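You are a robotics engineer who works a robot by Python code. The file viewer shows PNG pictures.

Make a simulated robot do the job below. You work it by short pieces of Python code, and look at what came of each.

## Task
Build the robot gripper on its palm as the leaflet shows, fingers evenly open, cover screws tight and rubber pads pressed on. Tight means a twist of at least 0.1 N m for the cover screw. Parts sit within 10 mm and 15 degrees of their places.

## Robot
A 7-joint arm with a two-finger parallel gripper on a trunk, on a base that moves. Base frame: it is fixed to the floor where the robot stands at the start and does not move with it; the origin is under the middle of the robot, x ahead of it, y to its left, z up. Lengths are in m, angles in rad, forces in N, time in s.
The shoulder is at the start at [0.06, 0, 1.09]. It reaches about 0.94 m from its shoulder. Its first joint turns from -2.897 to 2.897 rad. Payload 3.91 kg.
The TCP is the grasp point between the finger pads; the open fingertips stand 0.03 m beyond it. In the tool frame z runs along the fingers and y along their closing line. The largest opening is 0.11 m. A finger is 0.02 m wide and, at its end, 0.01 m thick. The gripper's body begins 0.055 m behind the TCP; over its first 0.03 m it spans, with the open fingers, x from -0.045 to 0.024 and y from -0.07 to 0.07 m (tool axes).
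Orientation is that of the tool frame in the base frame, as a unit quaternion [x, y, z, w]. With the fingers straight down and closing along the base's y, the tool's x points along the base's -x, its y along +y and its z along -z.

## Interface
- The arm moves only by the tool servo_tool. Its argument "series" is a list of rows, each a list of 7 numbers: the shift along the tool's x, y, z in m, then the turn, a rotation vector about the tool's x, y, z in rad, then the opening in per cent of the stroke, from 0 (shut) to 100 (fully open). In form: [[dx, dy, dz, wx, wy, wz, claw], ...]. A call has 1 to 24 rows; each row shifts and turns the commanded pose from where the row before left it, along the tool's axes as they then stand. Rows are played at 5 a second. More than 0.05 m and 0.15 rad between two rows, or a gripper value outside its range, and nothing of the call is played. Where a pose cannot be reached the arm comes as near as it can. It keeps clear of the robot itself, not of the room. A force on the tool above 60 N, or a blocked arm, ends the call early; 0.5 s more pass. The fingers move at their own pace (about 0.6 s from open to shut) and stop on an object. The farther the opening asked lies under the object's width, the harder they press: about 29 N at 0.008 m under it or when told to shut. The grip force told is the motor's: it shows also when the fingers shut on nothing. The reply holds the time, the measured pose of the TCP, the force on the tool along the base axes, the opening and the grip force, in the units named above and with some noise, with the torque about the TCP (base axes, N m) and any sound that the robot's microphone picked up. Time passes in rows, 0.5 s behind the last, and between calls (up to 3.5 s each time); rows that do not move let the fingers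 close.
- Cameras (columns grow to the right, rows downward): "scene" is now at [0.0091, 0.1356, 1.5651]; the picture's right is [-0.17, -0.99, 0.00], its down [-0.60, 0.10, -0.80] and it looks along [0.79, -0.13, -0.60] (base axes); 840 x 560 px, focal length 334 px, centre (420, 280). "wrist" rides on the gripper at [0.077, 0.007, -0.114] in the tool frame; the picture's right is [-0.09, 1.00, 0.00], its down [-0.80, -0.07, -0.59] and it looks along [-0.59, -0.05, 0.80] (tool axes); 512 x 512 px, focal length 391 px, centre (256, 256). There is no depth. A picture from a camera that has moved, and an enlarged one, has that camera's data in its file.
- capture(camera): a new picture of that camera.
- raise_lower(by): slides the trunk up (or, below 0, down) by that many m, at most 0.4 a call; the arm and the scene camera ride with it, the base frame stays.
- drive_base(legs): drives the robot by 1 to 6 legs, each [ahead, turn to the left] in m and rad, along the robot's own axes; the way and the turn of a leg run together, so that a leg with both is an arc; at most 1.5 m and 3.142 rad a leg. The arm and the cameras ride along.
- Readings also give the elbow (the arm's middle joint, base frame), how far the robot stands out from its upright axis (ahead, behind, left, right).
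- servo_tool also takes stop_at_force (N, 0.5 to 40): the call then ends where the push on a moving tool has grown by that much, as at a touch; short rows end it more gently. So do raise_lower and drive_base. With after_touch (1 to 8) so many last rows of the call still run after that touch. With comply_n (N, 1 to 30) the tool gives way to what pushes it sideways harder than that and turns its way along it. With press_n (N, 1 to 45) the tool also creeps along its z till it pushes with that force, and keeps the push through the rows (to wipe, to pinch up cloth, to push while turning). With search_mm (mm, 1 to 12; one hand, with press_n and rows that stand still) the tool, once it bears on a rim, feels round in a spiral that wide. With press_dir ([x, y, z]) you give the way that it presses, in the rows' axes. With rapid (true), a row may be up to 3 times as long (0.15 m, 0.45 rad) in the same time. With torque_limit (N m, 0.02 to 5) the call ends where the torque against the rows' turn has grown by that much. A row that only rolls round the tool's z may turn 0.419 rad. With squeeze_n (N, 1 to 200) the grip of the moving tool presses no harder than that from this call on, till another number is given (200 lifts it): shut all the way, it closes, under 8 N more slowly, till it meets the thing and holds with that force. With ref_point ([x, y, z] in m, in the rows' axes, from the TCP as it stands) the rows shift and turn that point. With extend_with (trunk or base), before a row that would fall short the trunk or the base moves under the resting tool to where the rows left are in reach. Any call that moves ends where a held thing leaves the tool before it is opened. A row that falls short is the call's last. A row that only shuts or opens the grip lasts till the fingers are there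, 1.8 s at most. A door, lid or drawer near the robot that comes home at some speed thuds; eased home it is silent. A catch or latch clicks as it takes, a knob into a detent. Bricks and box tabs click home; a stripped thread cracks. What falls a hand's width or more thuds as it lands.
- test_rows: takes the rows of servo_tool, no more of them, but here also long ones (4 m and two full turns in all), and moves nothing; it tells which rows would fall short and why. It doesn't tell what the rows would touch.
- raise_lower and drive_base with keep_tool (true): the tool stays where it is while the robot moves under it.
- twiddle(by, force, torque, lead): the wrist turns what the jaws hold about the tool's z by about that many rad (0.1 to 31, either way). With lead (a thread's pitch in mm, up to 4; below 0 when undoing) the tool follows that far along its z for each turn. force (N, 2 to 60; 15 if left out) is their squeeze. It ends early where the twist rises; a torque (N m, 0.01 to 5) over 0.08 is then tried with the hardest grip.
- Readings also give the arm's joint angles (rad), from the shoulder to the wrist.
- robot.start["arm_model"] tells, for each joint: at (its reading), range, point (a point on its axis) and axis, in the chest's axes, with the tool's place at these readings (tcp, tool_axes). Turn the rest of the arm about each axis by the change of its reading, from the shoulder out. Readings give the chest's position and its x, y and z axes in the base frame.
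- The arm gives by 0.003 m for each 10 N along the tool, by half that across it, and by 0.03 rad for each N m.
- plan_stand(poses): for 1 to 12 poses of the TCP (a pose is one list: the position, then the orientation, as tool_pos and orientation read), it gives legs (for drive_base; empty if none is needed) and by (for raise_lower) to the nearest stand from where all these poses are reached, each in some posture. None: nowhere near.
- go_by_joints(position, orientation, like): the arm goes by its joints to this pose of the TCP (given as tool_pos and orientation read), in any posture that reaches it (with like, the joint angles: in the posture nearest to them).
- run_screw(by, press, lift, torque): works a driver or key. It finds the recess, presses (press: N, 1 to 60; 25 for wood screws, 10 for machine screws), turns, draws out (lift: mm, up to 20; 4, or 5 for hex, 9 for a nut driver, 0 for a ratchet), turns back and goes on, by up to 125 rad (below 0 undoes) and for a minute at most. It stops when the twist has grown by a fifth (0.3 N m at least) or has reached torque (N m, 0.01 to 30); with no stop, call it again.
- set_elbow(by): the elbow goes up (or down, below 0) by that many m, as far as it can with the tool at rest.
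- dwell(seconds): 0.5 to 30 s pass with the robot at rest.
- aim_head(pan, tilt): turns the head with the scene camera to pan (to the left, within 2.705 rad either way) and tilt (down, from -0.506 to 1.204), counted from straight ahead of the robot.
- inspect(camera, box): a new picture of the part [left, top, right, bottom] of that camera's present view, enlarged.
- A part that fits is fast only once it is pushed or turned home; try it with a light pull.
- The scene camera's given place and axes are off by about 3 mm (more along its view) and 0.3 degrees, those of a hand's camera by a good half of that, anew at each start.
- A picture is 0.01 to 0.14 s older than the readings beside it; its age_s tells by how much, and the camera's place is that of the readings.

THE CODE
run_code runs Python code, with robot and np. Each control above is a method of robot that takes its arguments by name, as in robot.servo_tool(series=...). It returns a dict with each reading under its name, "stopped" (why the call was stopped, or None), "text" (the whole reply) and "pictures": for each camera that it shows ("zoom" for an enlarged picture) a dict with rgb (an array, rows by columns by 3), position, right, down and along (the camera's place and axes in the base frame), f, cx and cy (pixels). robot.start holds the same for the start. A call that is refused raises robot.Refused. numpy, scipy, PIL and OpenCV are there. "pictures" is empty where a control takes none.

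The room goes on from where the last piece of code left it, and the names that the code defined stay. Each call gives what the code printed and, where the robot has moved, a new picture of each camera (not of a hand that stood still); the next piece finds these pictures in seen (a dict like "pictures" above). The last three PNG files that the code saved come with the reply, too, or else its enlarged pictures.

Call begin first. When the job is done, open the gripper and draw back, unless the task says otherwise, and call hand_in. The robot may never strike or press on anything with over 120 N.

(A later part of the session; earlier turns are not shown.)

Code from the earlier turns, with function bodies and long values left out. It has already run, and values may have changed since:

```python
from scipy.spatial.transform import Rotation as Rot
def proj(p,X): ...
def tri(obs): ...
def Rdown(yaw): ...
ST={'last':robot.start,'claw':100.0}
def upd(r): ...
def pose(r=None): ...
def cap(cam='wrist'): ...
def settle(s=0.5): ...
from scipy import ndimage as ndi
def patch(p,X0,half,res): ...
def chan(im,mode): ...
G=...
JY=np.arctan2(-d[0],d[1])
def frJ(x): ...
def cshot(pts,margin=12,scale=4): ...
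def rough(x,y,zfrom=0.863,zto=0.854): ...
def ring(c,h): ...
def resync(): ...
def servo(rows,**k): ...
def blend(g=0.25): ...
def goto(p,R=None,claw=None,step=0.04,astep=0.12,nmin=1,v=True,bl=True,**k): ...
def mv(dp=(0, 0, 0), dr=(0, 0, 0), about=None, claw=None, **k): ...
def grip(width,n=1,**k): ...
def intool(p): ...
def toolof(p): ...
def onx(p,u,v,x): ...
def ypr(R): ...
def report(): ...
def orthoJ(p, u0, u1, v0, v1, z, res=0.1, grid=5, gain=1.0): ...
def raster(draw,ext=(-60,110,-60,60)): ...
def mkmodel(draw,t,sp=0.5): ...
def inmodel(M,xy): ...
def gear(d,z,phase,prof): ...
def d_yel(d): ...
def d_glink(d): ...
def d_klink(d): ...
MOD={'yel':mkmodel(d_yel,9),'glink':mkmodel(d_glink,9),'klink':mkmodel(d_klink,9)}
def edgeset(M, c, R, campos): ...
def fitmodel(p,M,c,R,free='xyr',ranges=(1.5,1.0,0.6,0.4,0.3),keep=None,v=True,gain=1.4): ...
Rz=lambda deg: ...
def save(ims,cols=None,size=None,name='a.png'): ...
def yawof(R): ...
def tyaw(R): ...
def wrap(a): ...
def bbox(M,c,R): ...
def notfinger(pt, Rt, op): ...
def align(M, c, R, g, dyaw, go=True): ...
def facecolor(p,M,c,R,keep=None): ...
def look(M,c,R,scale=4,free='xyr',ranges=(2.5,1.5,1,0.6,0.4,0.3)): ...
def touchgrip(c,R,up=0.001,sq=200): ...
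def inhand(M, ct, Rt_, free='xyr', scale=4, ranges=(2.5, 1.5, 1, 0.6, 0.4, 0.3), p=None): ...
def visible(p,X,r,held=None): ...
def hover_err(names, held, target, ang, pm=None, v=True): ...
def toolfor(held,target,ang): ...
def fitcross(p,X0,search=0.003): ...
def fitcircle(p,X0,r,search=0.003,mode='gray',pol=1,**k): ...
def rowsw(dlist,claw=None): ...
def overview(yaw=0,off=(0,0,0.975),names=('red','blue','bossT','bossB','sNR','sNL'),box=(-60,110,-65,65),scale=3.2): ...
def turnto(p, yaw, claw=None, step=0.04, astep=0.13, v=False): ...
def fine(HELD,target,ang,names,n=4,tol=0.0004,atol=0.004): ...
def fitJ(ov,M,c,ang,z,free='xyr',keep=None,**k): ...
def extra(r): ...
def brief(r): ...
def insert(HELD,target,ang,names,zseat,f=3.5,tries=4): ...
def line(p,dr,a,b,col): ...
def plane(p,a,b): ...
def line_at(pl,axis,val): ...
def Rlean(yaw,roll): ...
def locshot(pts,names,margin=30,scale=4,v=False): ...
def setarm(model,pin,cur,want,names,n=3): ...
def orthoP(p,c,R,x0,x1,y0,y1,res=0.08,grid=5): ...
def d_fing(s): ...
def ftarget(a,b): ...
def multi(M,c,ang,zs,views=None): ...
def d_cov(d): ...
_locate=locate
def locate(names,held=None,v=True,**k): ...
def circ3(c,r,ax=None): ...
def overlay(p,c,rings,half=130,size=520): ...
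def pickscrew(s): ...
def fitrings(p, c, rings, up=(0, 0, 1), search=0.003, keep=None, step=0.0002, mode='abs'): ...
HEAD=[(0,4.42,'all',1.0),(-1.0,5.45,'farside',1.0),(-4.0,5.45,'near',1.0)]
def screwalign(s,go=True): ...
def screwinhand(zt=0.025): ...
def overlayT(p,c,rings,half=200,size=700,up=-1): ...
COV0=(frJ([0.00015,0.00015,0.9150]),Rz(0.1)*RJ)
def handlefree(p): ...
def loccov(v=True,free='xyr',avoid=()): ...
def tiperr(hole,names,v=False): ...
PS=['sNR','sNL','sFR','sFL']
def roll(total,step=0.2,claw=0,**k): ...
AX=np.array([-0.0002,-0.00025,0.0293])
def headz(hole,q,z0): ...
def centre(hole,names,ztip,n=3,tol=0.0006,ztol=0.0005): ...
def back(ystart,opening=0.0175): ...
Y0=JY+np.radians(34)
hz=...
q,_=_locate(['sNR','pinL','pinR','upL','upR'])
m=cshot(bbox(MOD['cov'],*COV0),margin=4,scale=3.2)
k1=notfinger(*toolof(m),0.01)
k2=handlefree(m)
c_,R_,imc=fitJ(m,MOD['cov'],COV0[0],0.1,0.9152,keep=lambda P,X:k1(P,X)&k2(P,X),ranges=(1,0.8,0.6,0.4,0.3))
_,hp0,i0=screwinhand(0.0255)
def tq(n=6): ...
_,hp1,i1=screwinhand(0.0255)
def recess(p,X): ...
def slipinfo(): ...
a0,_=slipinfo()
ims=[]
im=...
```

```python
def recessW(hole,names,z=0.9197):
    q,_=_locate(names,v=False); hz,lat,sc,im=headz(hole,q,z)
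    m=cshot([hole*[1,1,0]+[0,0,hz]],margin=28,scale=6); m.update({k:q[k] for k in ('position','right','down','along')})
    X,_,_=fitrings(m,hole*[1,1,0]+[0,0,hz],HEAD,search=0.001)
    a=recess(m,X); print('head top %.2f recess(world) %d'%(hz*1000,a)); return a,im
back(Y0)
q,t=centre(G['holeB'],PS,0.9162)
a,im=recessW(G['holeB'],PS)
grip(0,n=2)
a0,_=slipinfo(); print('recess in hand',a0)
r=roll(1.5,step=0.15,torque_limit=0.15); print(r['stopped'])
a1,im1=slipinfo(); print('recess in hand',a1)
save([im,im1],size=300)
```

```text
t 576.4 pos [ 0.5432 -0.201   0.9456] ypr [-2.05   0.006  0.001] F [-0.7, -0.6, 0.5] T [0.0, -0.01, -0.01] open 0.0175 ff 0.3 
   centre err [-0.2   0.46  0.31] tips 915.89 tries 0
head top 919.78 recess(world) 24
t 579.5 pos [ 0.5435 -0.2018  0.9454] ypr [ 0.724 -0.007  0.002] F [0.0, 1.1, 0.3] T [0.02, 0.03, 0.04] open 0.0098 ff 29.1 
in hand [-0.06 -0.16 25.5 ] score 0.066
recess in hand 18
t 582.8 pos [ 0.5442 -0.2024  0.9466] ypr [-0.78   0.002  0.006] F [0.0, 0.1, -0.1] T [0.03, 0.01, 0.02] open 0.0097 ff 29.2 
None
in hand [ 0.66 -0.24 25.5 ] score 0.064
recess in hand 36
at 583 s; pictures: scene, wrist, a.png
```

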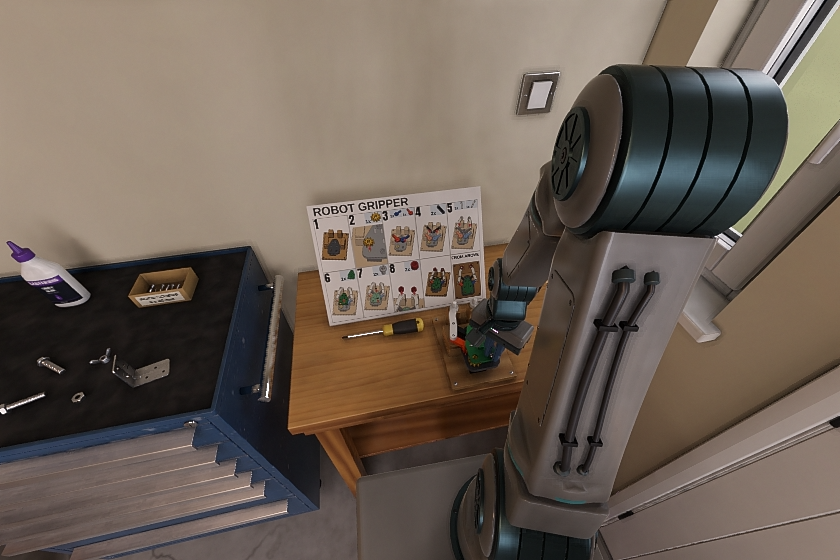

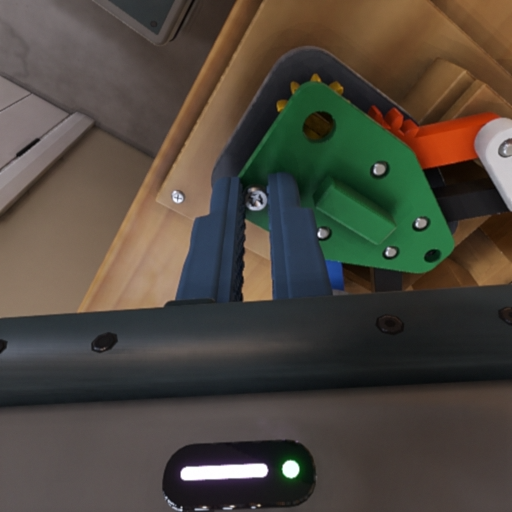

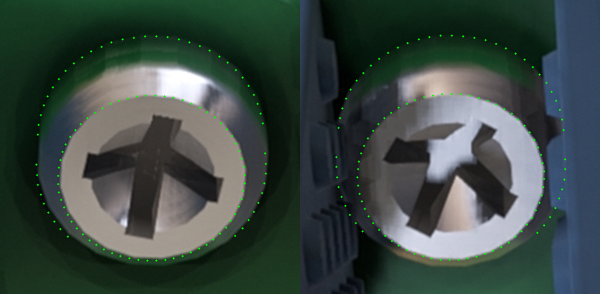

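```python
back(Y0)
q,t=centre(G['holeB'],PS,0.9160)
a,im=recessW(G['holeB'],PS)
grip(0,n=2)
for lim in (0.09,0.11,0.13):
    r=roll(0.75,step=0.15,torque_limit=lim); print(lim,r['stopped'])
    settle(1.0)
back(Y0)
q,t=centre(G['holeB'],PS,0.9160)
a,im1=recessW(G['holeB'],PS)
r=upd(robot.twiddle(by=1.2,force=60,torque=0.13,lead=0.2)); extra(r); brief(r); resync(); ST['claw']=r['opening']/0.11*100
ST['yaw']=tyaw(pose()[1])
save([im,im1],size=300)
```

```text
t 583.3 pos [ 0.5442 -0.2023  0.9466] ypr [-0.78   0.002  0.004] F [0.2, 0.4, -1.6] T [-0.02, 0.04, 0.03] open 0.0175 ff 0.1 
   centre err [0.28 0.   0.31] tips 915.69 tries 1
head top 919.52 recess(world) 11
t 586.3 pos [ 0.5433 -0.2025  0.9467] ypr [ 0.73  -0.009  0.001] F [0.1, -0.6, 0.9] T [-0.01, -0.03, 0.02] open 0.0094 ff 28.8 
   >> ['stopped in row 3: the torque grew by the amount asked; the commanded pose is now the measured one']
t 587.5 pos [ 0.5428 -0.2025  0.9467] ypr [ 0.411 -0.008 -0.002] F [-0.2, -0.6, 0.9] T [-0.03, -0.03, 0.06] open 0.0094 ff 29.1 STOP
0.09 stopped in row 3: the torque grew by the amount asked; the commanded pose is now the measured one
t 590.3 pos [ 0.543  -0.2014  0.9453] ypr [-0.336 -0.005  0.009] F [1.3, 2.3, 0.0] T [0.05, -0.04, 0.1] open 0.0094 ff 28.9 
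0.11 None
t 593.0 pos [ 0.5442 -0.2014  0.9443] ypr [-1.089  0.005  0.011] F [2.0, 3.0, 0.3] T [0.1, -0.08, 0.07] open 0.0093 ff 29.5 
0.13 None
t 594.5 pos [ 0.5427 -0.2029  0.9454] ypr [-1.087 -0.001  0.01 ] F [0.0, -0.2, 0.3] T [0.01, 0.05, -0.01] open 0.0177 ff 0.1 
   centre err [-0.66 -0.31  0.15] tips 915.85 tries 3
head top 919.84 recess(world) 8
   >> ['fingers rolled: 1.204', 'strokes: 3']
t 613.6 pos [ 0.5446 -0.202   0.9455] ypr [-0.674 -0.003  0.01 ] F [-0.4, -0.5, 0.4] T [0.01, 0.0, 0.01] open 0.0166 ff 0.2
at 614 s; pictures: scene, wrist, a.png
```

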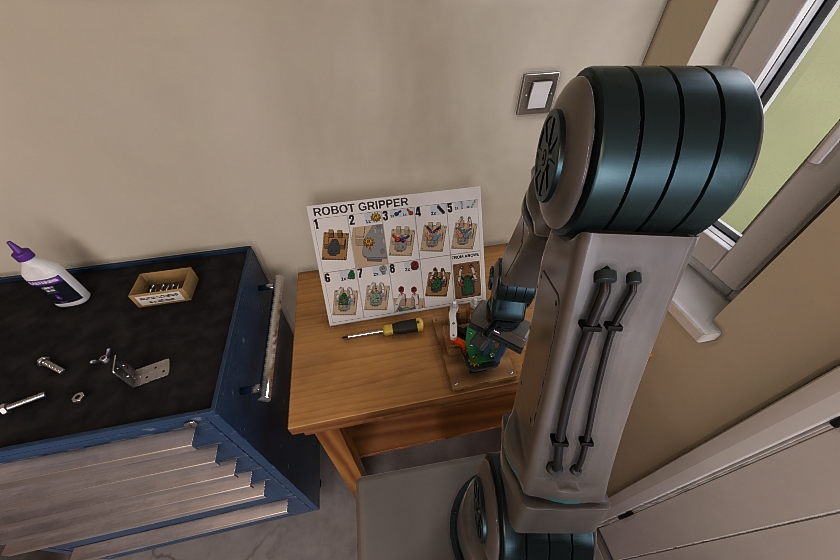

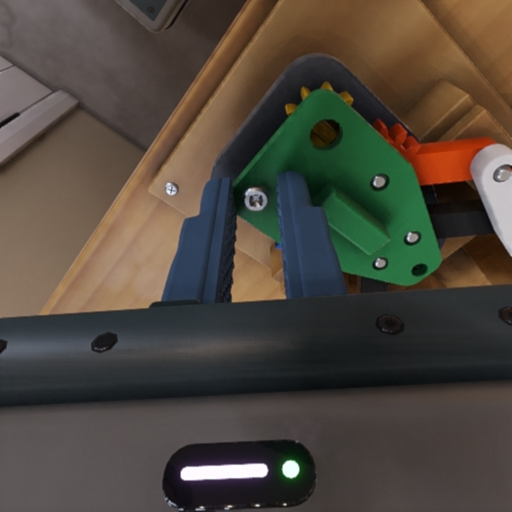

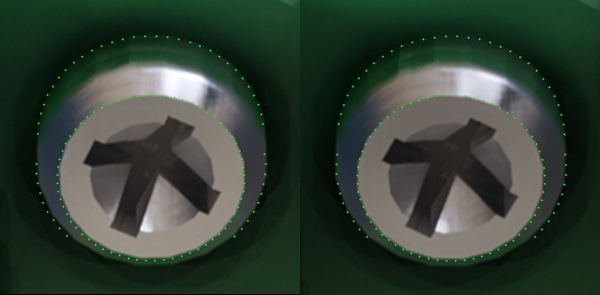

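```python
mv([0,0,0.015],step=0.004,v=False,squeeze_n=200)
mv([0,0,0.05],v=False)
turnto([0.62,-0.38,1.01],JY,claw=22/1.1)
def pickscrew(s):
    turnto([s[0],s[1],0.93],JY,claw=22/1.1)
    goto([s[0],s[1],0.906],step=0.008,v=False); settle()
    s,v1=screwalign(s); s,v2=screwalign(s)
    mv([0,0,-0.010],step=0.003,v=False)
    r=mv([0,0,-0.010],step=0.001,stop_at_force=2.5)
    mv([0,0,0.004],step=0.002,v=False)
    for k in range(3): s,v4=screwalign(s)
    s,v5=screwalign(s,go=False)
    return s,[v1,v2,v4,v5]
s,vs=pickscrew(np.array([0.7325,-0.4905,0.8698]))
save(vs,size=300)
```

```text
screw [ 0.7319 -0.4899  0.8698] score 0.066 off [-0.25  1.78 -0.  ] tipz 876.5
screw [ 0.7329 -0.4895  0.8698] score 0.066 off [-0.37 -0.3  -0.  ] tipz 877.0
   >> ['stopped in row 8: the force on the tool chang']
t 624.8 pos [ 0.7311 -0.4896  0.8907] ypr [ 0.13   0.003 -0.008] F [-0.1, -0.1, 0.6] T [-0.02, -0.01, 0.05] open 0.0216 ff 0.0 STOP
screw [ 0.7328 -0.4902  0.8698] score 0.068 off [-0.09 -0.26  0.  ] tipz 865.6
screw [ 0.7328 -0.4901  0.8698] score 0.068 off [-0.07 -0.24  0.  ] tipz 865.6
screw [ 0.7328 -0.4902  0.8698] score 0.068 off [-0.09 -0.26  0.  ] tipz 865.6
screw [ 0.7328 -0.4901  0.8698] score 0.068 off [-0.07 -0.24  0.  ] tipz 865.6
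at 625 s; pictures: scene, wrist, a.png
```

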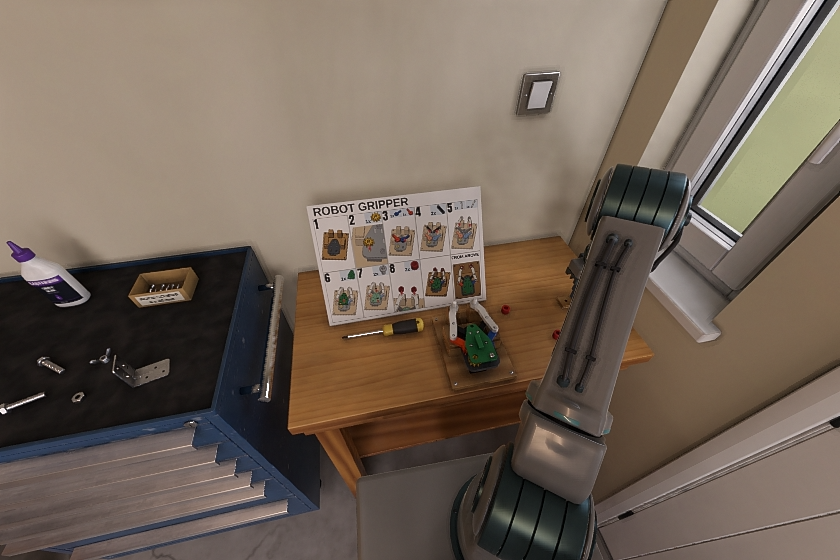

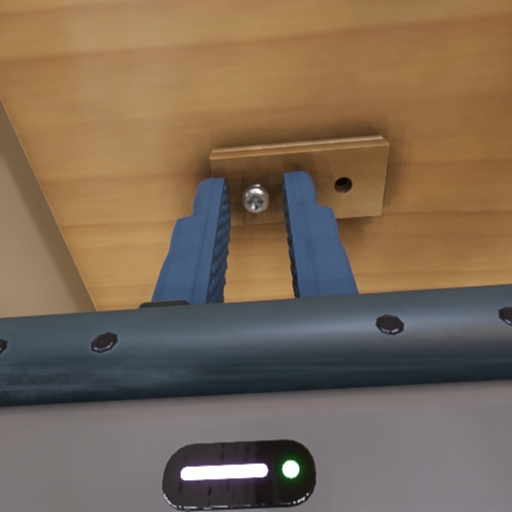

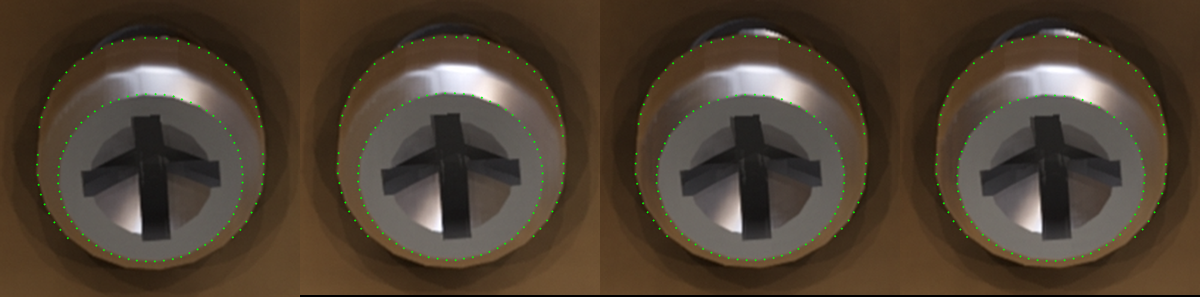

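```python
grip(0,squeeze_n=4); grip(0,n=2,squeeze_n=200)
r=mv([0,0,0.02],step=0.002,stop_at_force=6)
hx,hp,im=screwinhand(0.025)
i0=overlayT(hp,hx,[(0,4.4,(0,255,0)),(-4,5.45,(255,0,0)),(-14,3,(0,255,255))],size=500)
tipT=np.array([hx[0],hx[1],0.040])
YT=JY+np.radians(45); Rt=Rdown(YT); pt=G['holeT']+[0,0,0.005]-Rt.apply(tipT)
mv([0,0,0.10],v=False)
turnto(pt*[1,1,0]+[0,0,1.02],YT,v=True)
goto(pt,Rt,step=0.012); settle()
NT=['sFL','sFR','sNL','sNR','pinL','pinR','upL','upR']
for k in range(5):
    d,t,q=tiperr(G['holeT'],NT,v=(k==0))
    if np.linalg.norm(d)<0.0004: break
    mv(d*0.8+[0,0,(0.9175-t[2])*0.8],v=False)
hx2,hp,im0=screwinhand()
save([i0,overlayT(hp,hx2,[(0,4.4,(0,255,0))],size=500)])
```

```text
t 626.6 pos [ 0.7315 -0.4888  0.894 ] ypr [ 0.13   0.003 -0.008] F [0.2, -0.6, -0.5] T [0.0, -0.01, 0.01] open 0.0103 ff 3.9 
t 627.1 pos [ 0.7316 -0.4889  0.894 ] ypr [ 0.13   0.003 -0.008] F [-0.1, 0.5, 0.2] T [0.02, 0.04, 0.02] open 0.01 ff 28.8 
t 629.5 pos [ 0.7313 -0.4901  0.9151] ypr [ 0.13   0.001 -0.008] F [-0.2, 0.0, -0.4] T [0.02, -0.01, -0.03] open 0.01 ff 28.8 
in hand [ 0.02 -0.16 25.  ] score 0.065
t 633.0 pos [ 0.6252 -0.1729  1.021 ] ypr [ 0.916 -0.006  0.008] F [0.8, 0.8, 0.2] T [-0.01, -0.01, -0.01] open 0.01 ff 28.2 
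t 634.6 pos [ 0.6246 -0.1735  0.9614] ypr [ 0.916 -0.004  0.004] F [0.3, 1.2, -0.2] T [-0.01, -0.02, 0.0] open 0.01 ff 28.7 
locate ['sFR', 'sNL', 'pinL', 'pinR', 'upL', 'upR'] corr [-0.46  0.44  0.68 -0.35 -0.94 -1.1 ] res mm [-0.   -0.   -0.01  0.02  0.02 -0.1  -0.02 -0.07 -0.04 -0.07  0.06  0.21]
tip J [ 51.25  -0.44 920.64] err [-1.8   0.44] lean [-0.0038  0.0028]
tip J [ 49.32  -0.1  918.55] err [0.13 0.1 ] lean [-0.0059  0.0032]
in hand [ 0.06 -0.2  25.  ] score 0.061
at 636 s; pictures: scene, wrist, a.png
```

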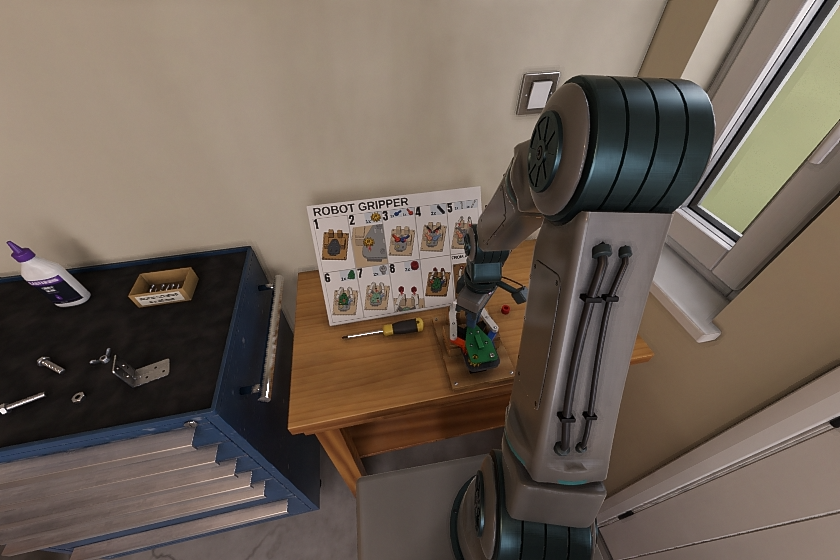

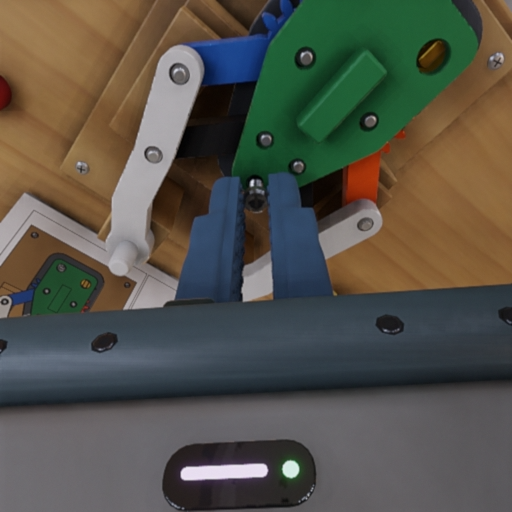

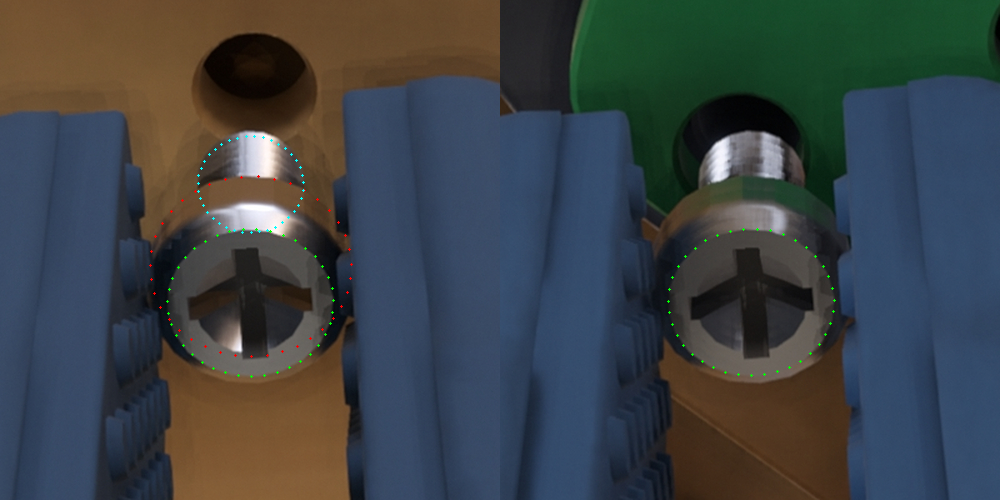

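```python
r=mv([0,0,-0.013],step=0.001,stop_at_force=2.5)
d,t,q=tiperr(G['holeT'],NT)
if t[2]<0.9112:
    r=roll(3.0,step=0.15,press_n=3,torque_limit=0.08)
    d,t,q=tiperr(G['holeT'],NT,v=True)
    r=mv([0,0,0.004],step=0.0007,stop_at_force=6)
    d,t,q=tiperr(G['holeT'],NT)
hx2,hp,im0=screwinhand()
save([overlayT(hp,hx2,[(0,4.4,(0,255,0))],size=500)])
```

```text
>> ['stopped in row 11: the force on the tool chan']
t 638.2 pos [ 0.624  -0.1733  0.9503] ypr [ 0.916 -0.004  0.003] F [1.5, -0.6, 0.6] T [0.0, -0.06, -0.02] open 0.01 ff 27.8 STOP
tip J [ 49.11  -0.2  909.61] err [0.34 0.2 ] lean [-0.0069  0.0026]
t 642.7 pos [ 0.6243 -0.1724  0.9496] ypr [-2.083  0.001  0.003] F [3.1, 1.8, 2.4] T [0.07, -0.13, 0.0] open 0.01 ff 28.2 
locate ['sNL', 'pinL'] corr [1.21 0.11 0.42 0.52 1.48 1.98] res mm [-0.04 -0.01  0.15  0.07]
tip J [ 49.64   0.16 908.96] err [-0.19 -0.16] lean [0.0001 0.0026]
   >> ['stopped in row 6: the force on the tool chang']
t 644.5 pos [ 0.6242 -0.1724  0.9496] ypr [-2.083  0.003  0.002] F [3.0, 2.3, 0.6] T [0.03, -0.06, 0.01] open 0.01 ff 28.0 STOP
tip J [ 49.93   0.32 909.54] err [-0.48 -0.32] lean [0.0039 0.0056]
in hand [-0.38 -0.16 25.  ] score 0.068
at 644 s; pictures: scene, wrist, a.png
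```

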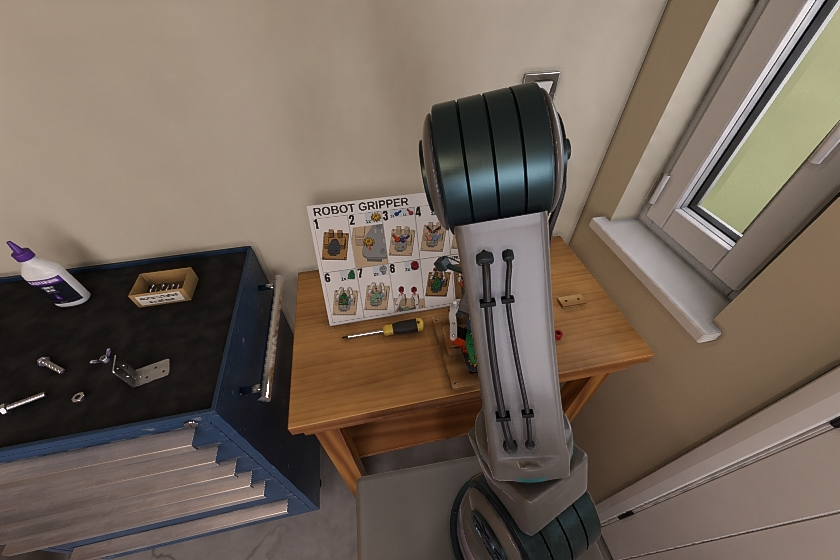

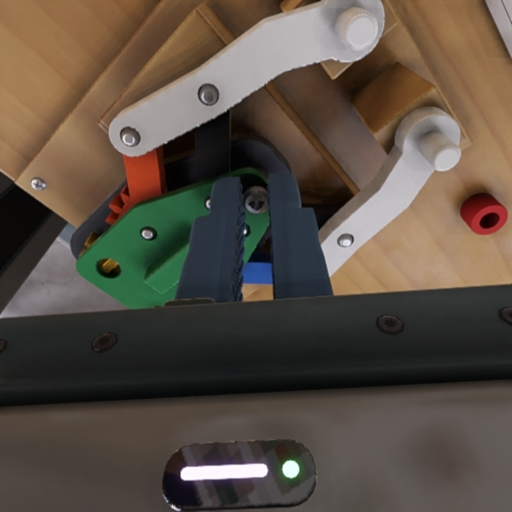

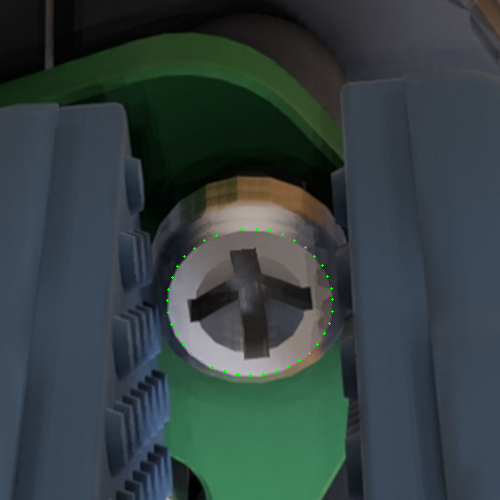

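```python
def brief(r):
    if ST.get('quiet') and not r['stopped']: return
    p,R=pose(r); e=(R*Rot.from_quat([0,1,0,0]).inv()).as_euler('ZYX')
    print('t',r['time'],'pos',p,'ypr',e.round(3),'F',r['wrist_force'],'T',r['wrist_torque'],'open',r['opening'],'ff',r['finger_force'],'STOP' if r['stopped'] else '')
ST['quiet']=True
hz=0.9243; ST['yaw']=tyaw(pose()[1])
for i in range(11):
    back(YT)
    q,t=centre(G['holeT'],NT,max(hz-0.0042,0.9174),n=4)
    hz,lat,sc,im=headz(G['holeT'],q,hz); print('head top %.2f lat %.2f score %.3f'%(hz*1000,lat*1000,sc))
    grip(0,n=1); print('   held',ST['last']['opening'])
    if ST['last']['opening']<0.008: break
    r=roll(3.0,step=0.2 if hz>0.9205 else 0.125,torque_limit=0.07); hz-=0.0005
    if r['stopped']: print(r['stopped']); break
ST['quiet']=False; brief(ST['last'])
save([im],size=300)
```

```text
centre err [0.83 0.03 0.19] tips 919.91 tries 4
head top 923.80 lat 0.10 score 0.069
   held 0.0101
   centre err [-0.4  -0.31 -0.2 ] tips 919.30 tries 1
head top 923.51 lat 0.08 score 0.068
   held 0.01
   centre err [-0.34  0.38  0.07] tips 918.74 tries 1
head top 922.87 lat 0.12 score 0.068
   held 0.0099
   centre err [-0.28 -0.21  0.29] tips 917.88 tries 1
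head top 922.53 lat 0.05 score 0.068
   held 0.0095
   centre err [-0.29  0.55  0.98] tips 916.84 tries 4
head top 921.89 lat 0.12 score 0.068
   held 0.0097
   centre err [0.02 0.49 0.07] tips 917.33 tries 1
head top 921.44 lat 0.05 score 0.068
   held 0.0096
   centre err [ 0.29 -0.09 -0.44] tips 917.84 tries 1
head top 921.00 lat 0.06 score 0.068
   held 0.0092
   centre err [ 0.28 -0.3   0.47] tips 916.93 tries 1
head top 920.55 lat 0.00 score 0.068
   held 0.0094
   centre err [ 0.13 -0.47  0.28] tips 917.12 tries 2
head top 920.12 lat 0.17 score 0.068
   held 0.0093
   centre err [ 0.16 -0.55  0.64] tips 916.76 tries 4
head top 919.93 lat 0.08 score 0.064
   held 0.0095
   >> ['stopped in row 11: the torque grew by the amount asked; the commanded pose is now the measured one']
t 733.8 pos [ 0.6239 -0.1727  0.9464] ypr [-0.321 -0.003  0.005] F [0.4, -0.2, 0.2] T [0.01, -0.05, 0.0] open 0.0095 ff 29.2 STOP
stopped in row 11: the torque grew by the amount asked; the commanded pose is now the measured one
t 733.8 pos [ 0.6239 -0.1727  0.9464] ypr [-0.321 -0.003  0.005] F [0.4, -0.2, 0.2] T [0.01, -0.05, 0.0] open 0.0095 ff 29.2 STOP
at 734 s; pictures: scene, wrist, a.png
```

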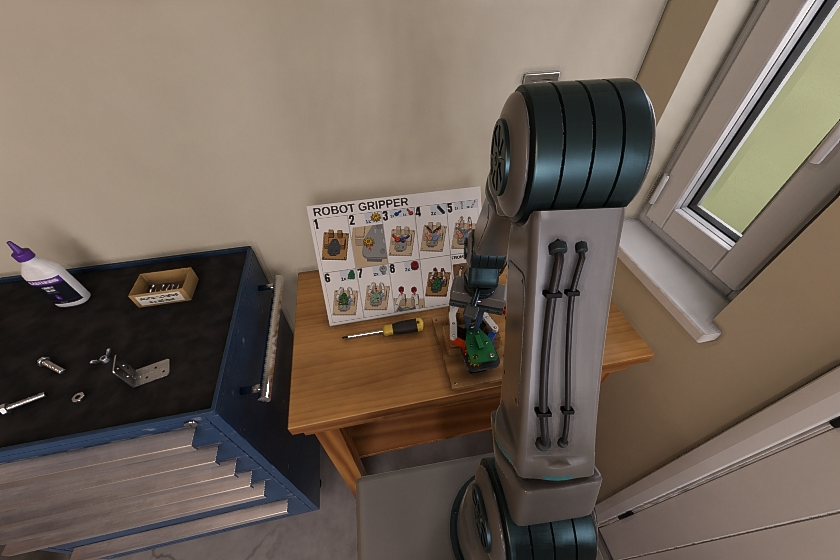

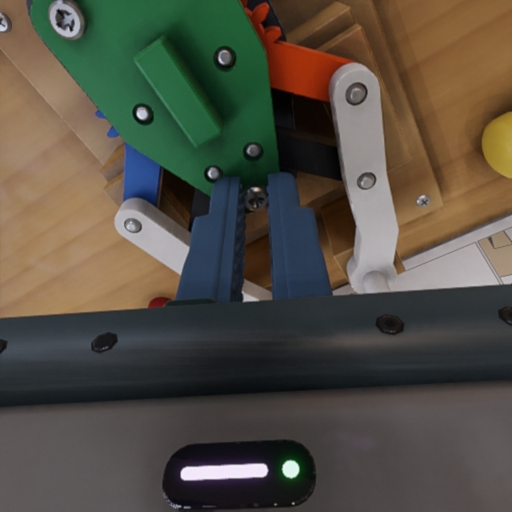

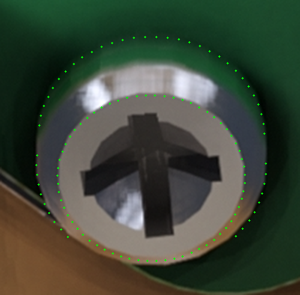

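```python
r=roll(1.0,step=0.125,torque_limit=0.12)
grip(0.0175,n=2)
mv([0,0,0.015],step=0.004,v=False); mv([0,0,0.045],v=False)
DV=[]
for yaw,pos in [(JY,[0.655,0.03,1.0]),(JY,[0.60,0.03,0.99]),(JY+0.7,[0.66,0.0,1.0])]:
    turnto(pos,yaw,claw=100); settle()
    DV.append(cshot([[0.66,0.14,0.86],[0.70,-0.085,0.86],[0.66,-0.08,0.86]],margin=10,scale=3.2))
dc=np.array([0.675,0.03,0.866]); dR=Rz(90+8)
save([orthoP(p,dc,dR,-120,120,-30,30,res=0.16,grid=10) for p in DV],1)
```

```text
t 737.4 pos [ 0.6239 -0.1728  0.9464] ypr [-1.323  0.     0.   ] F [-0.6, -0.3, -0.2] T [-0.04, 0.0, 0.03] open 0.0092 ff 29.0 
t 738.6 pos [ 0.6244 -0.1734  0.9468] ypr [-1.323  0.     0.   ] F [-0.5, 0.5, 0.4] T [-0.01, 0.03, -0.01] open 0.0171 ff 0.1
at 747 s; pictures: scene, wrist, a.png
```

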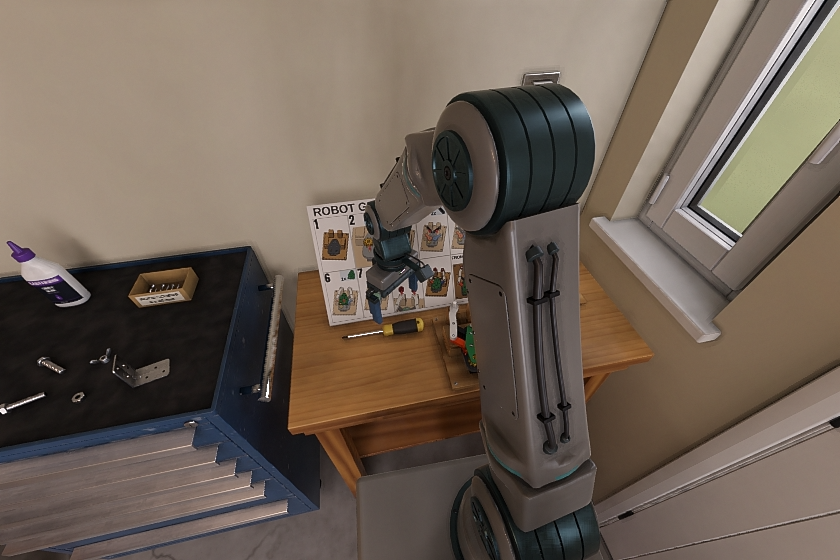

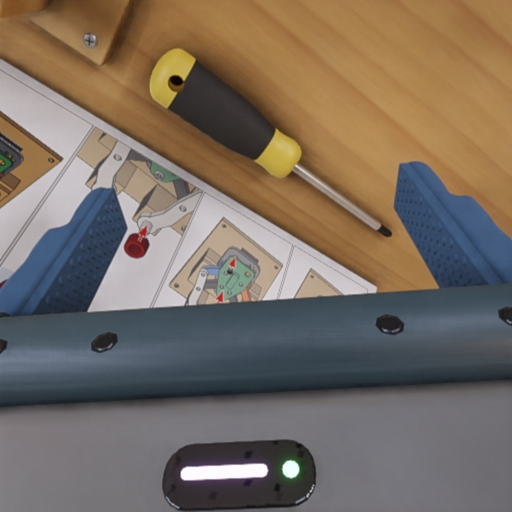

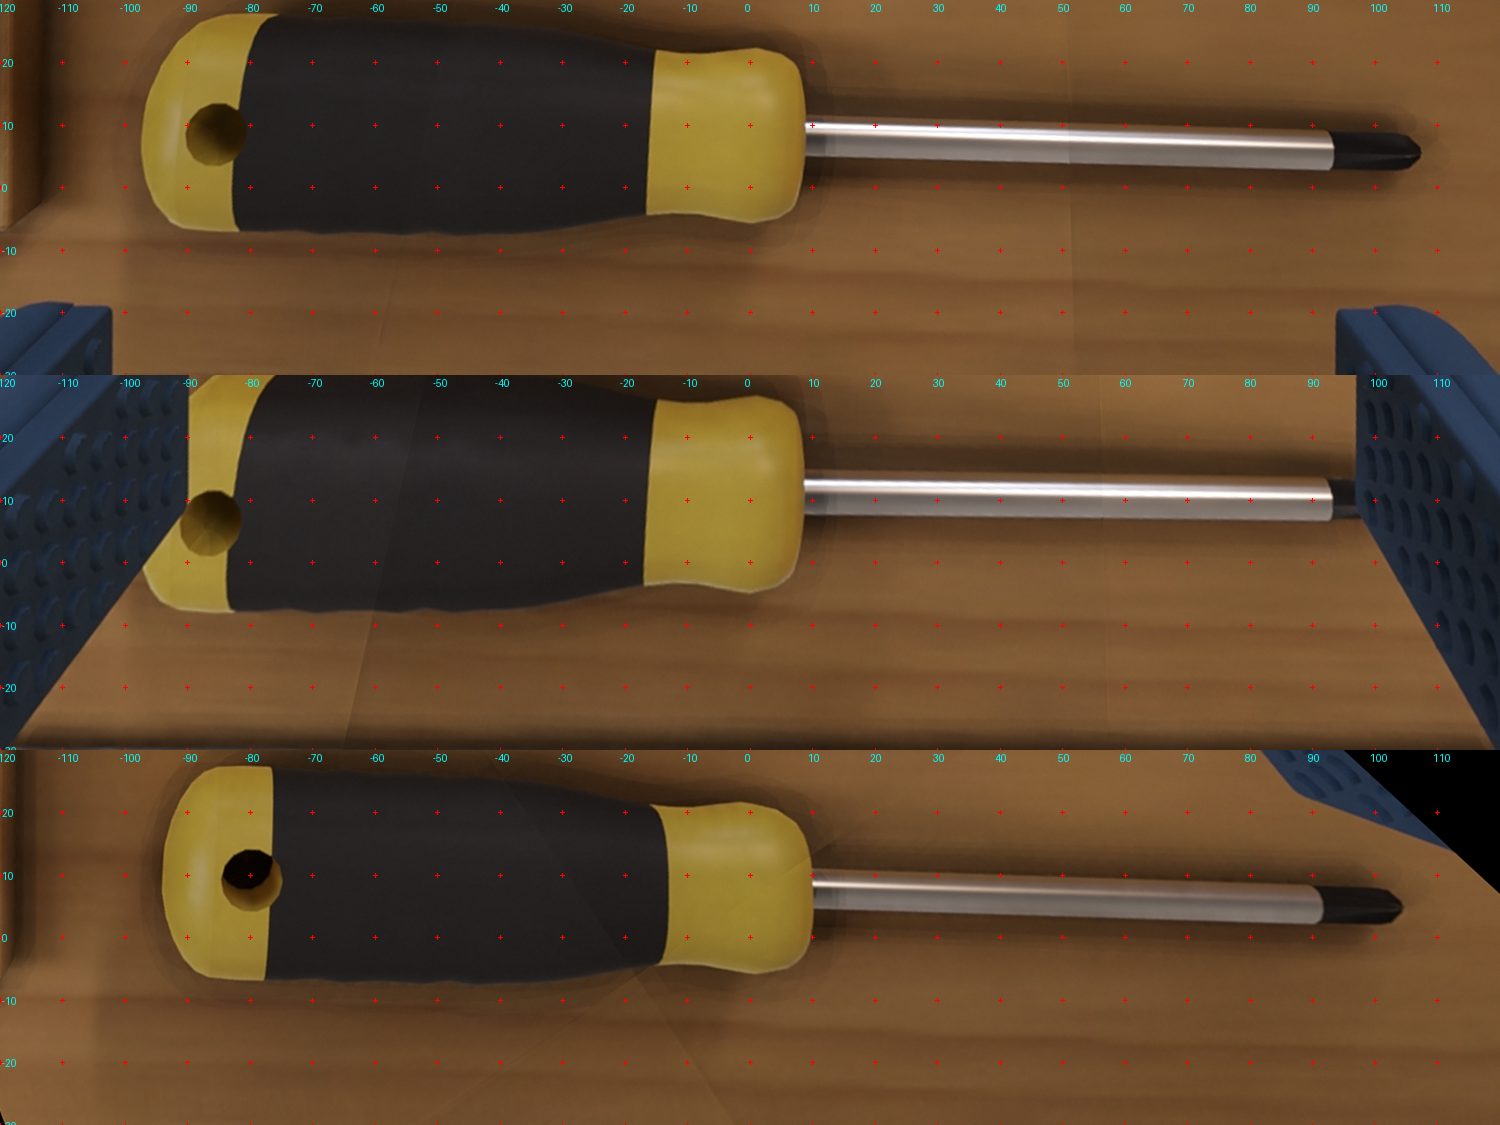

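```python
def P2uv(p,x,y): return proj(p,dc+dR.apply([x/1000,y/1000,0]))
def px(i,a,b): return P2uv(DV[i],-120+a*0.16,30-(b-375*i)*0.16)
print('tip',tri([(DV[0],*px(0,1421,153)),(DV[2],*px(2,1403,907))]))
print('hole',tri([(DV[0],*px(0,216,134)),(DV[1],*px(1,210,523)),(DV[2],*px(2,252,880))]))
print('black start',tri([(DV[0],*px(0,1327,150)),(DV[1],*px(1,1325,499)),(DV[2],*px(2,1317,904))]))
YD=np.radians(97)
turnto([0.665,-0.02,0.99],YD,claw=100); settle()
DV.append(cshot([[0.66,0.14,0.86],[0.70,-0.085,0.86],[0.66,-0.08,0.86]],margin=10,scale=3.2))
sp=cap('scene'); uv=proj(sp,dc); sd=robot.inspect(camera='scene',box=[uv[0]-54,uv[1]-36,uv[0]+54,uv[1]+36])['pictures']['zoom']
orthoP(DV[3],dc,dR,-120,120,-30,35,res=0.16,grid=10).save('b.png'); save([DV[3]['rgb'],sd['rgb']])
```

```text
tip (array([0.6575, 0.1397, 0.8567]), [np.float64(8.258911512793708e-05), np.float64(8.258911512783227e-05)])
hole (array([ 0.6724, -0.051 ,  0.8801]), [np.float64(0.0004157914589747691), np.float64(0.0010720015350871822), np.float64(0.0008562286738127657)])
black start (array([0.6586, 0.1244, 0.8565]), [np.float64(0.0005673650043573742), np.float64(0.0013026887187981256), np.float64(0.0011111380124151809)])
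at 750 s; pictures: scene, wrist, b.png, a.png
```

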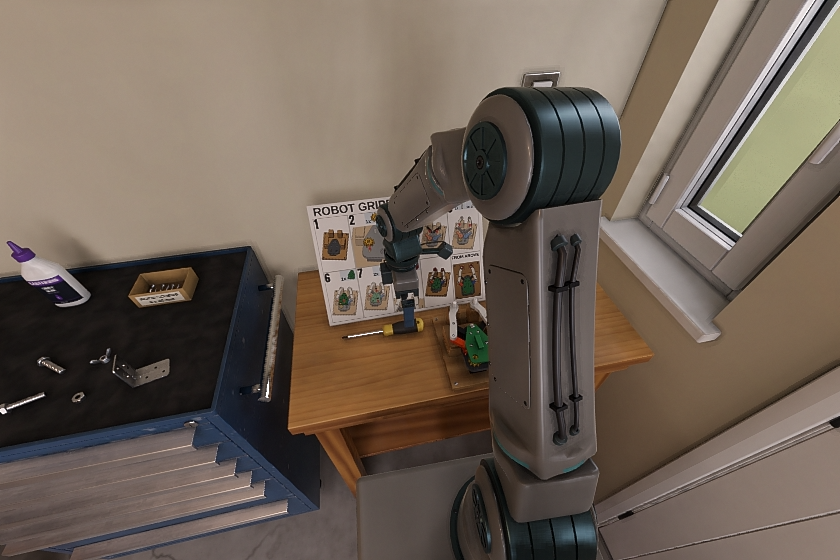

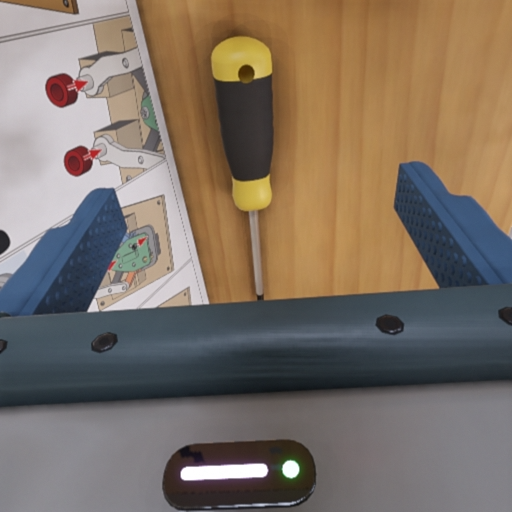

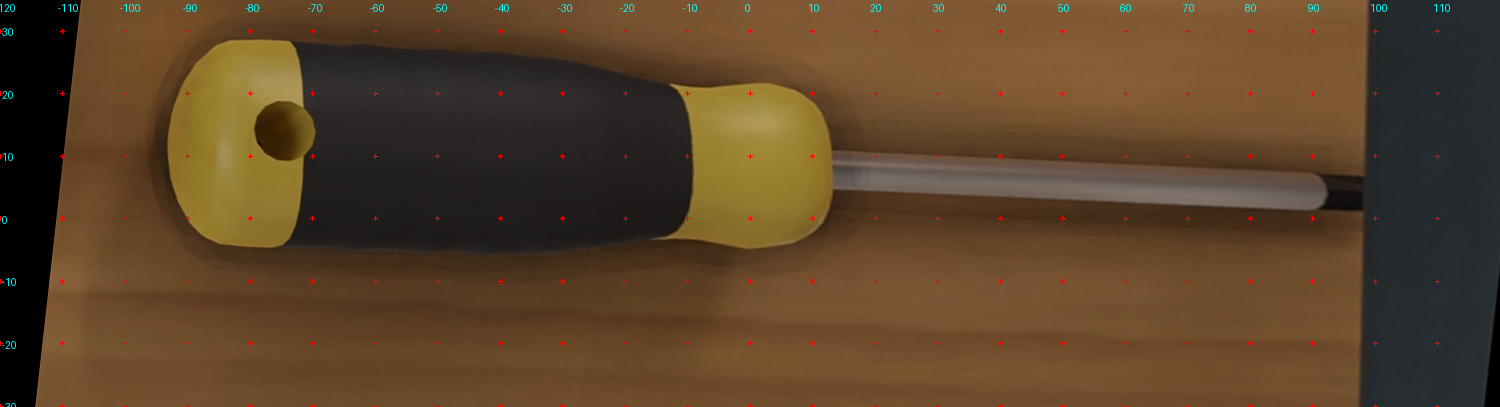

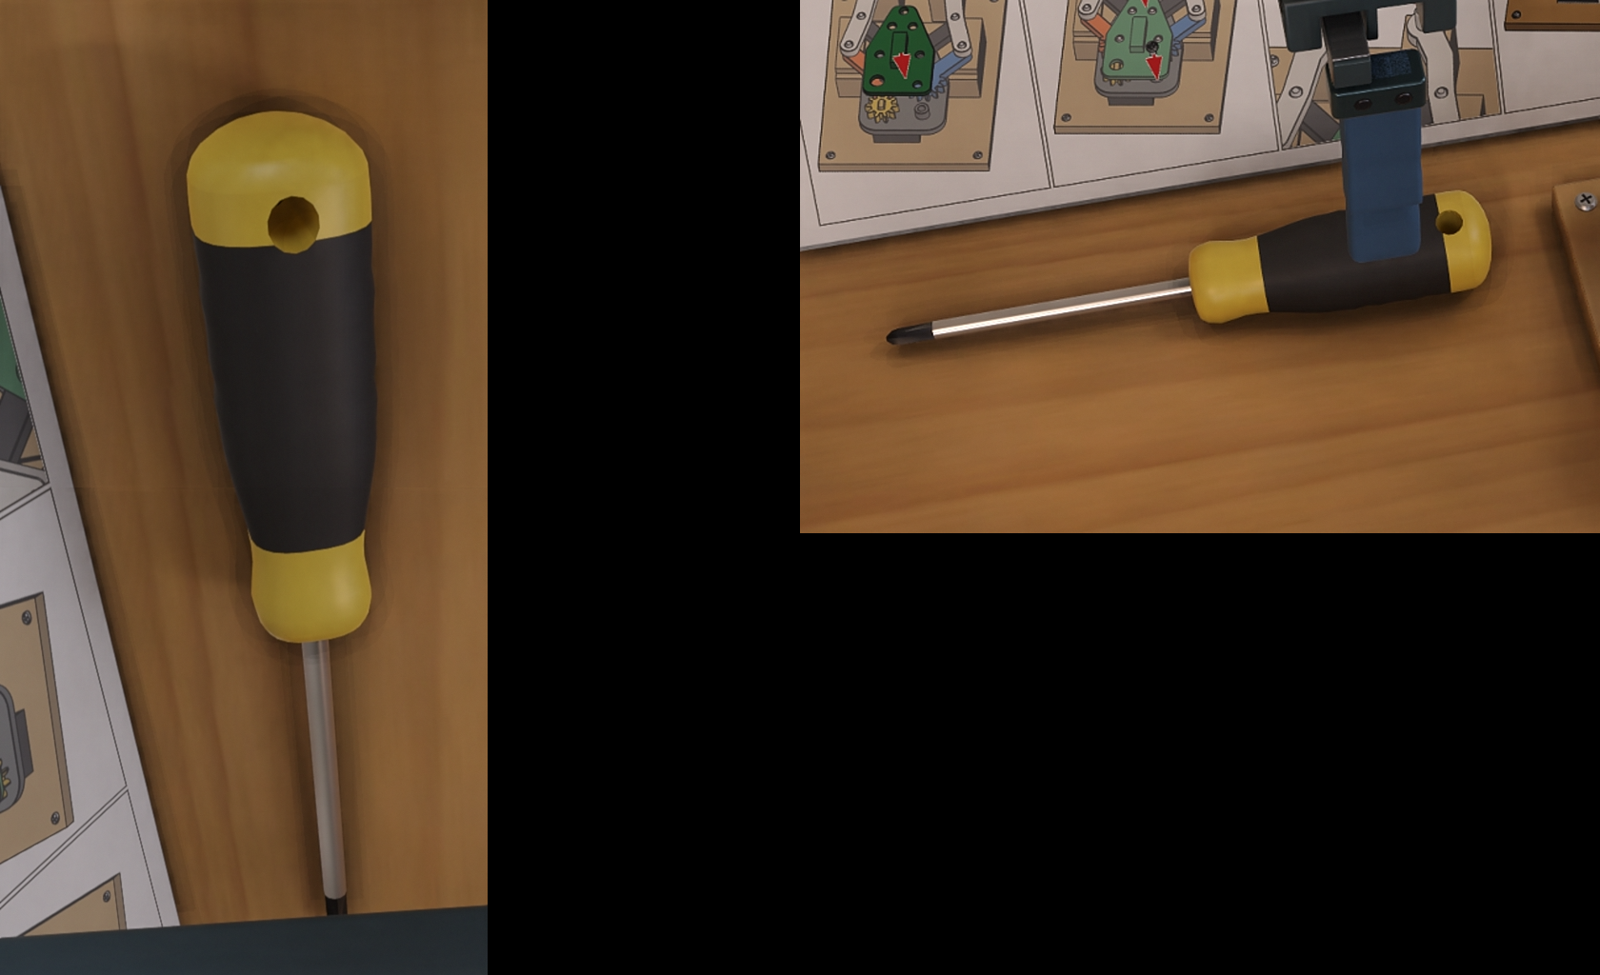

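```python
DRV0=dict(rear=dc+dR.apply([-0.094,0.0126,0]),tip=np.array([0.6575,0.1397,0.8567])); print(DRV0)
YD=np.radians(95.4); gp=dc+dR.apply([-0.064,0.0113,0]); Rt=Rdown(YD)
goto([gp[0],gp[1],0.925],Rt,claw=48/1.1,step=0.015); settle()
p=cshot([gp,gp+[0,0.06,0],gp-[0,0.03,0]],margin=45,scale=4); pt,Rq=toolof(p)
o1=orthoP(p,(pt+Rq.apply(AX))*[1,1,0]+[0,0,0.866],Rz(np.degrees(tyaw(Rq))),-40,80,-30,30,res=0.12,grid=5)
f0=settle(3)['mean force']; print(f0)
save([o1])
```

```text
{'rear': array([ 0.6756, -0.0648,  0.866 ]), 'tip': array([0.6575, 0.1397, 0.8567])}
t 751.2 pos [ 0.6723 -0.0354  0.9252] ypr [ 1.663 -0.003  0.003] F [0.2, 0.6, -0.4] T [-0.01, 0.04, 0.0] open 0.048 ff 0.0 
[0.09, 0.08, 0.11]
at 755 s; pictures: scene, wrist, a.png
```

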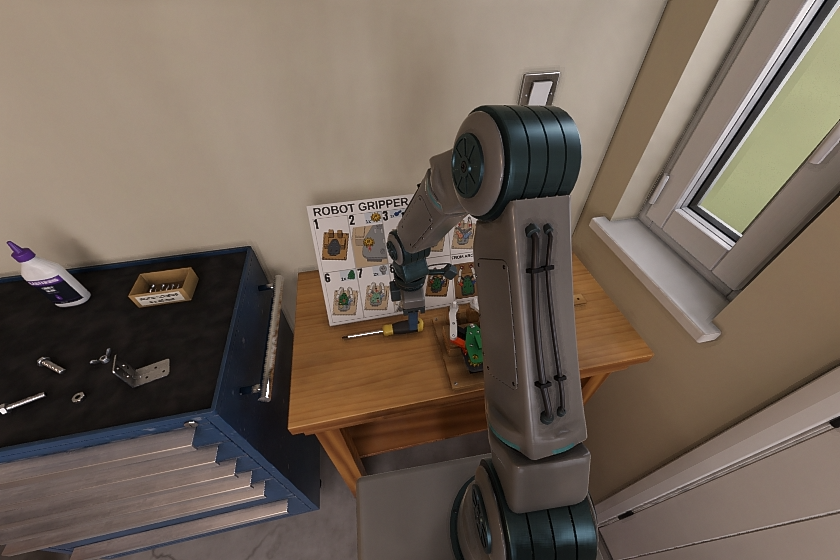

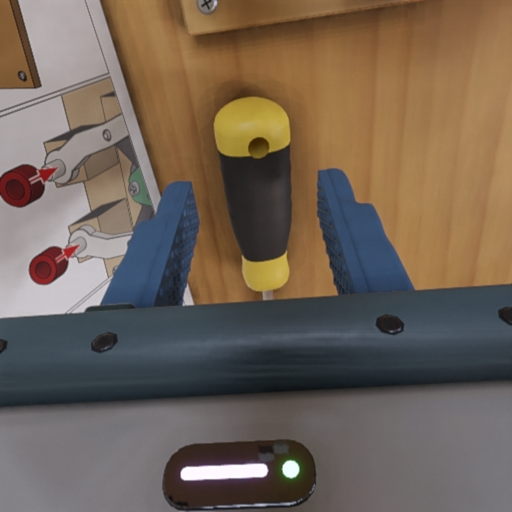

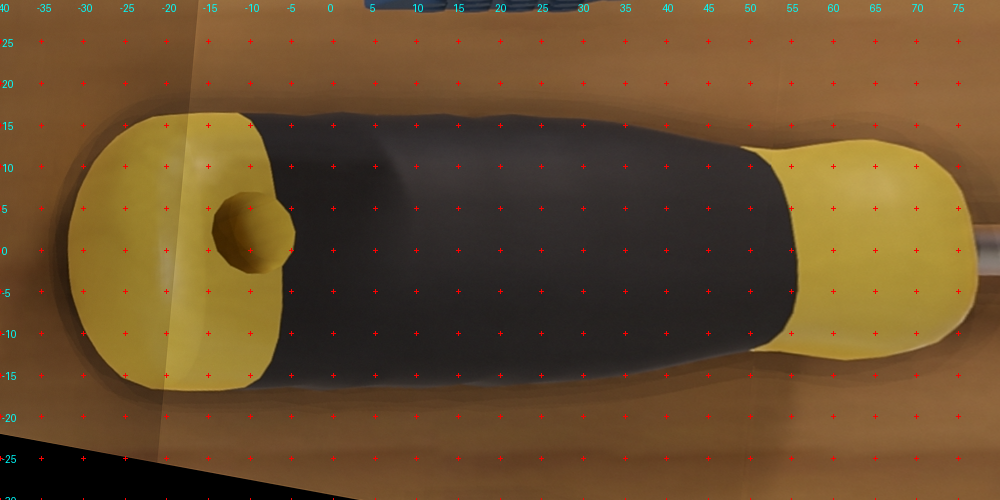

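```python
mv(Rz(95.4).apply([0.002,0,0]),v=False)
touchgrip(None,None,up=0.001); PICK=pose()
mv([0,0,0.03],step=0.005)
f1=settle(3)['mean force']; print(f1,ST['last']['wrist_torque'],ST['last']['opening'])
def szoom(X,w=60):
    sp=cap('scene'); uv=proj(sp,X); return robot.inspect(camera='scene',box=[uv[0]-w,uv[1]-w*2/3,uv[0]+w,uv[1]+w*2/3])['pictures']['zoom']
sd=szoom(dc+[0,0,0.03]); 
pt,Rt=pose(); p=cshot([pt+Rt.apply([0.035,0,0.01]),pt+Rt.apply([-0.03,0,0.01])],margin=55,scale=4)
save([p['rgb'],sd['rgb']],size=700)
```

```text
>> ['stopped in row 6: the force on the tool chang']
t 758.5 pos [ 0.6729 -0.0337  0.8797] ypr [ 1.663 -0.001  0.001] F [-0.1, -0.3, 0.7] T [-0.01, -0.01, -0.02] open 0.048 ff 0.1 STOP
t 760.8 pos [ 0.6722 -0.0333  0.8803] ypr [ 1.663 -0.003  0.003] F [0.7, -0.7, -0.3] T [0.02, 0.0, 0.01] open 0.0331 ff 6.2 
t 761.3 pos [ 0.6722 -0.0333  0.8803] ypr [ 1.663 -0.003  0.003] F [0.6, -0.9, 0.4] T [0.01, -0.01, 0.01] open 0.0326 ff 27.5 
t 762.9 pos [ 0.6709 -0.0333  0.9093] ypr [ 1.663 -0.     0.003] F [0.3, -0.6, -1.2] T [-0.09, -0.01, 0.02] open 0.0326 ff 27.1 
[-0.1, 0.03, -0.89] [-0.04, 0.01, -0.01] 0.0326
at 766 s; pictures: scene, wrist
```

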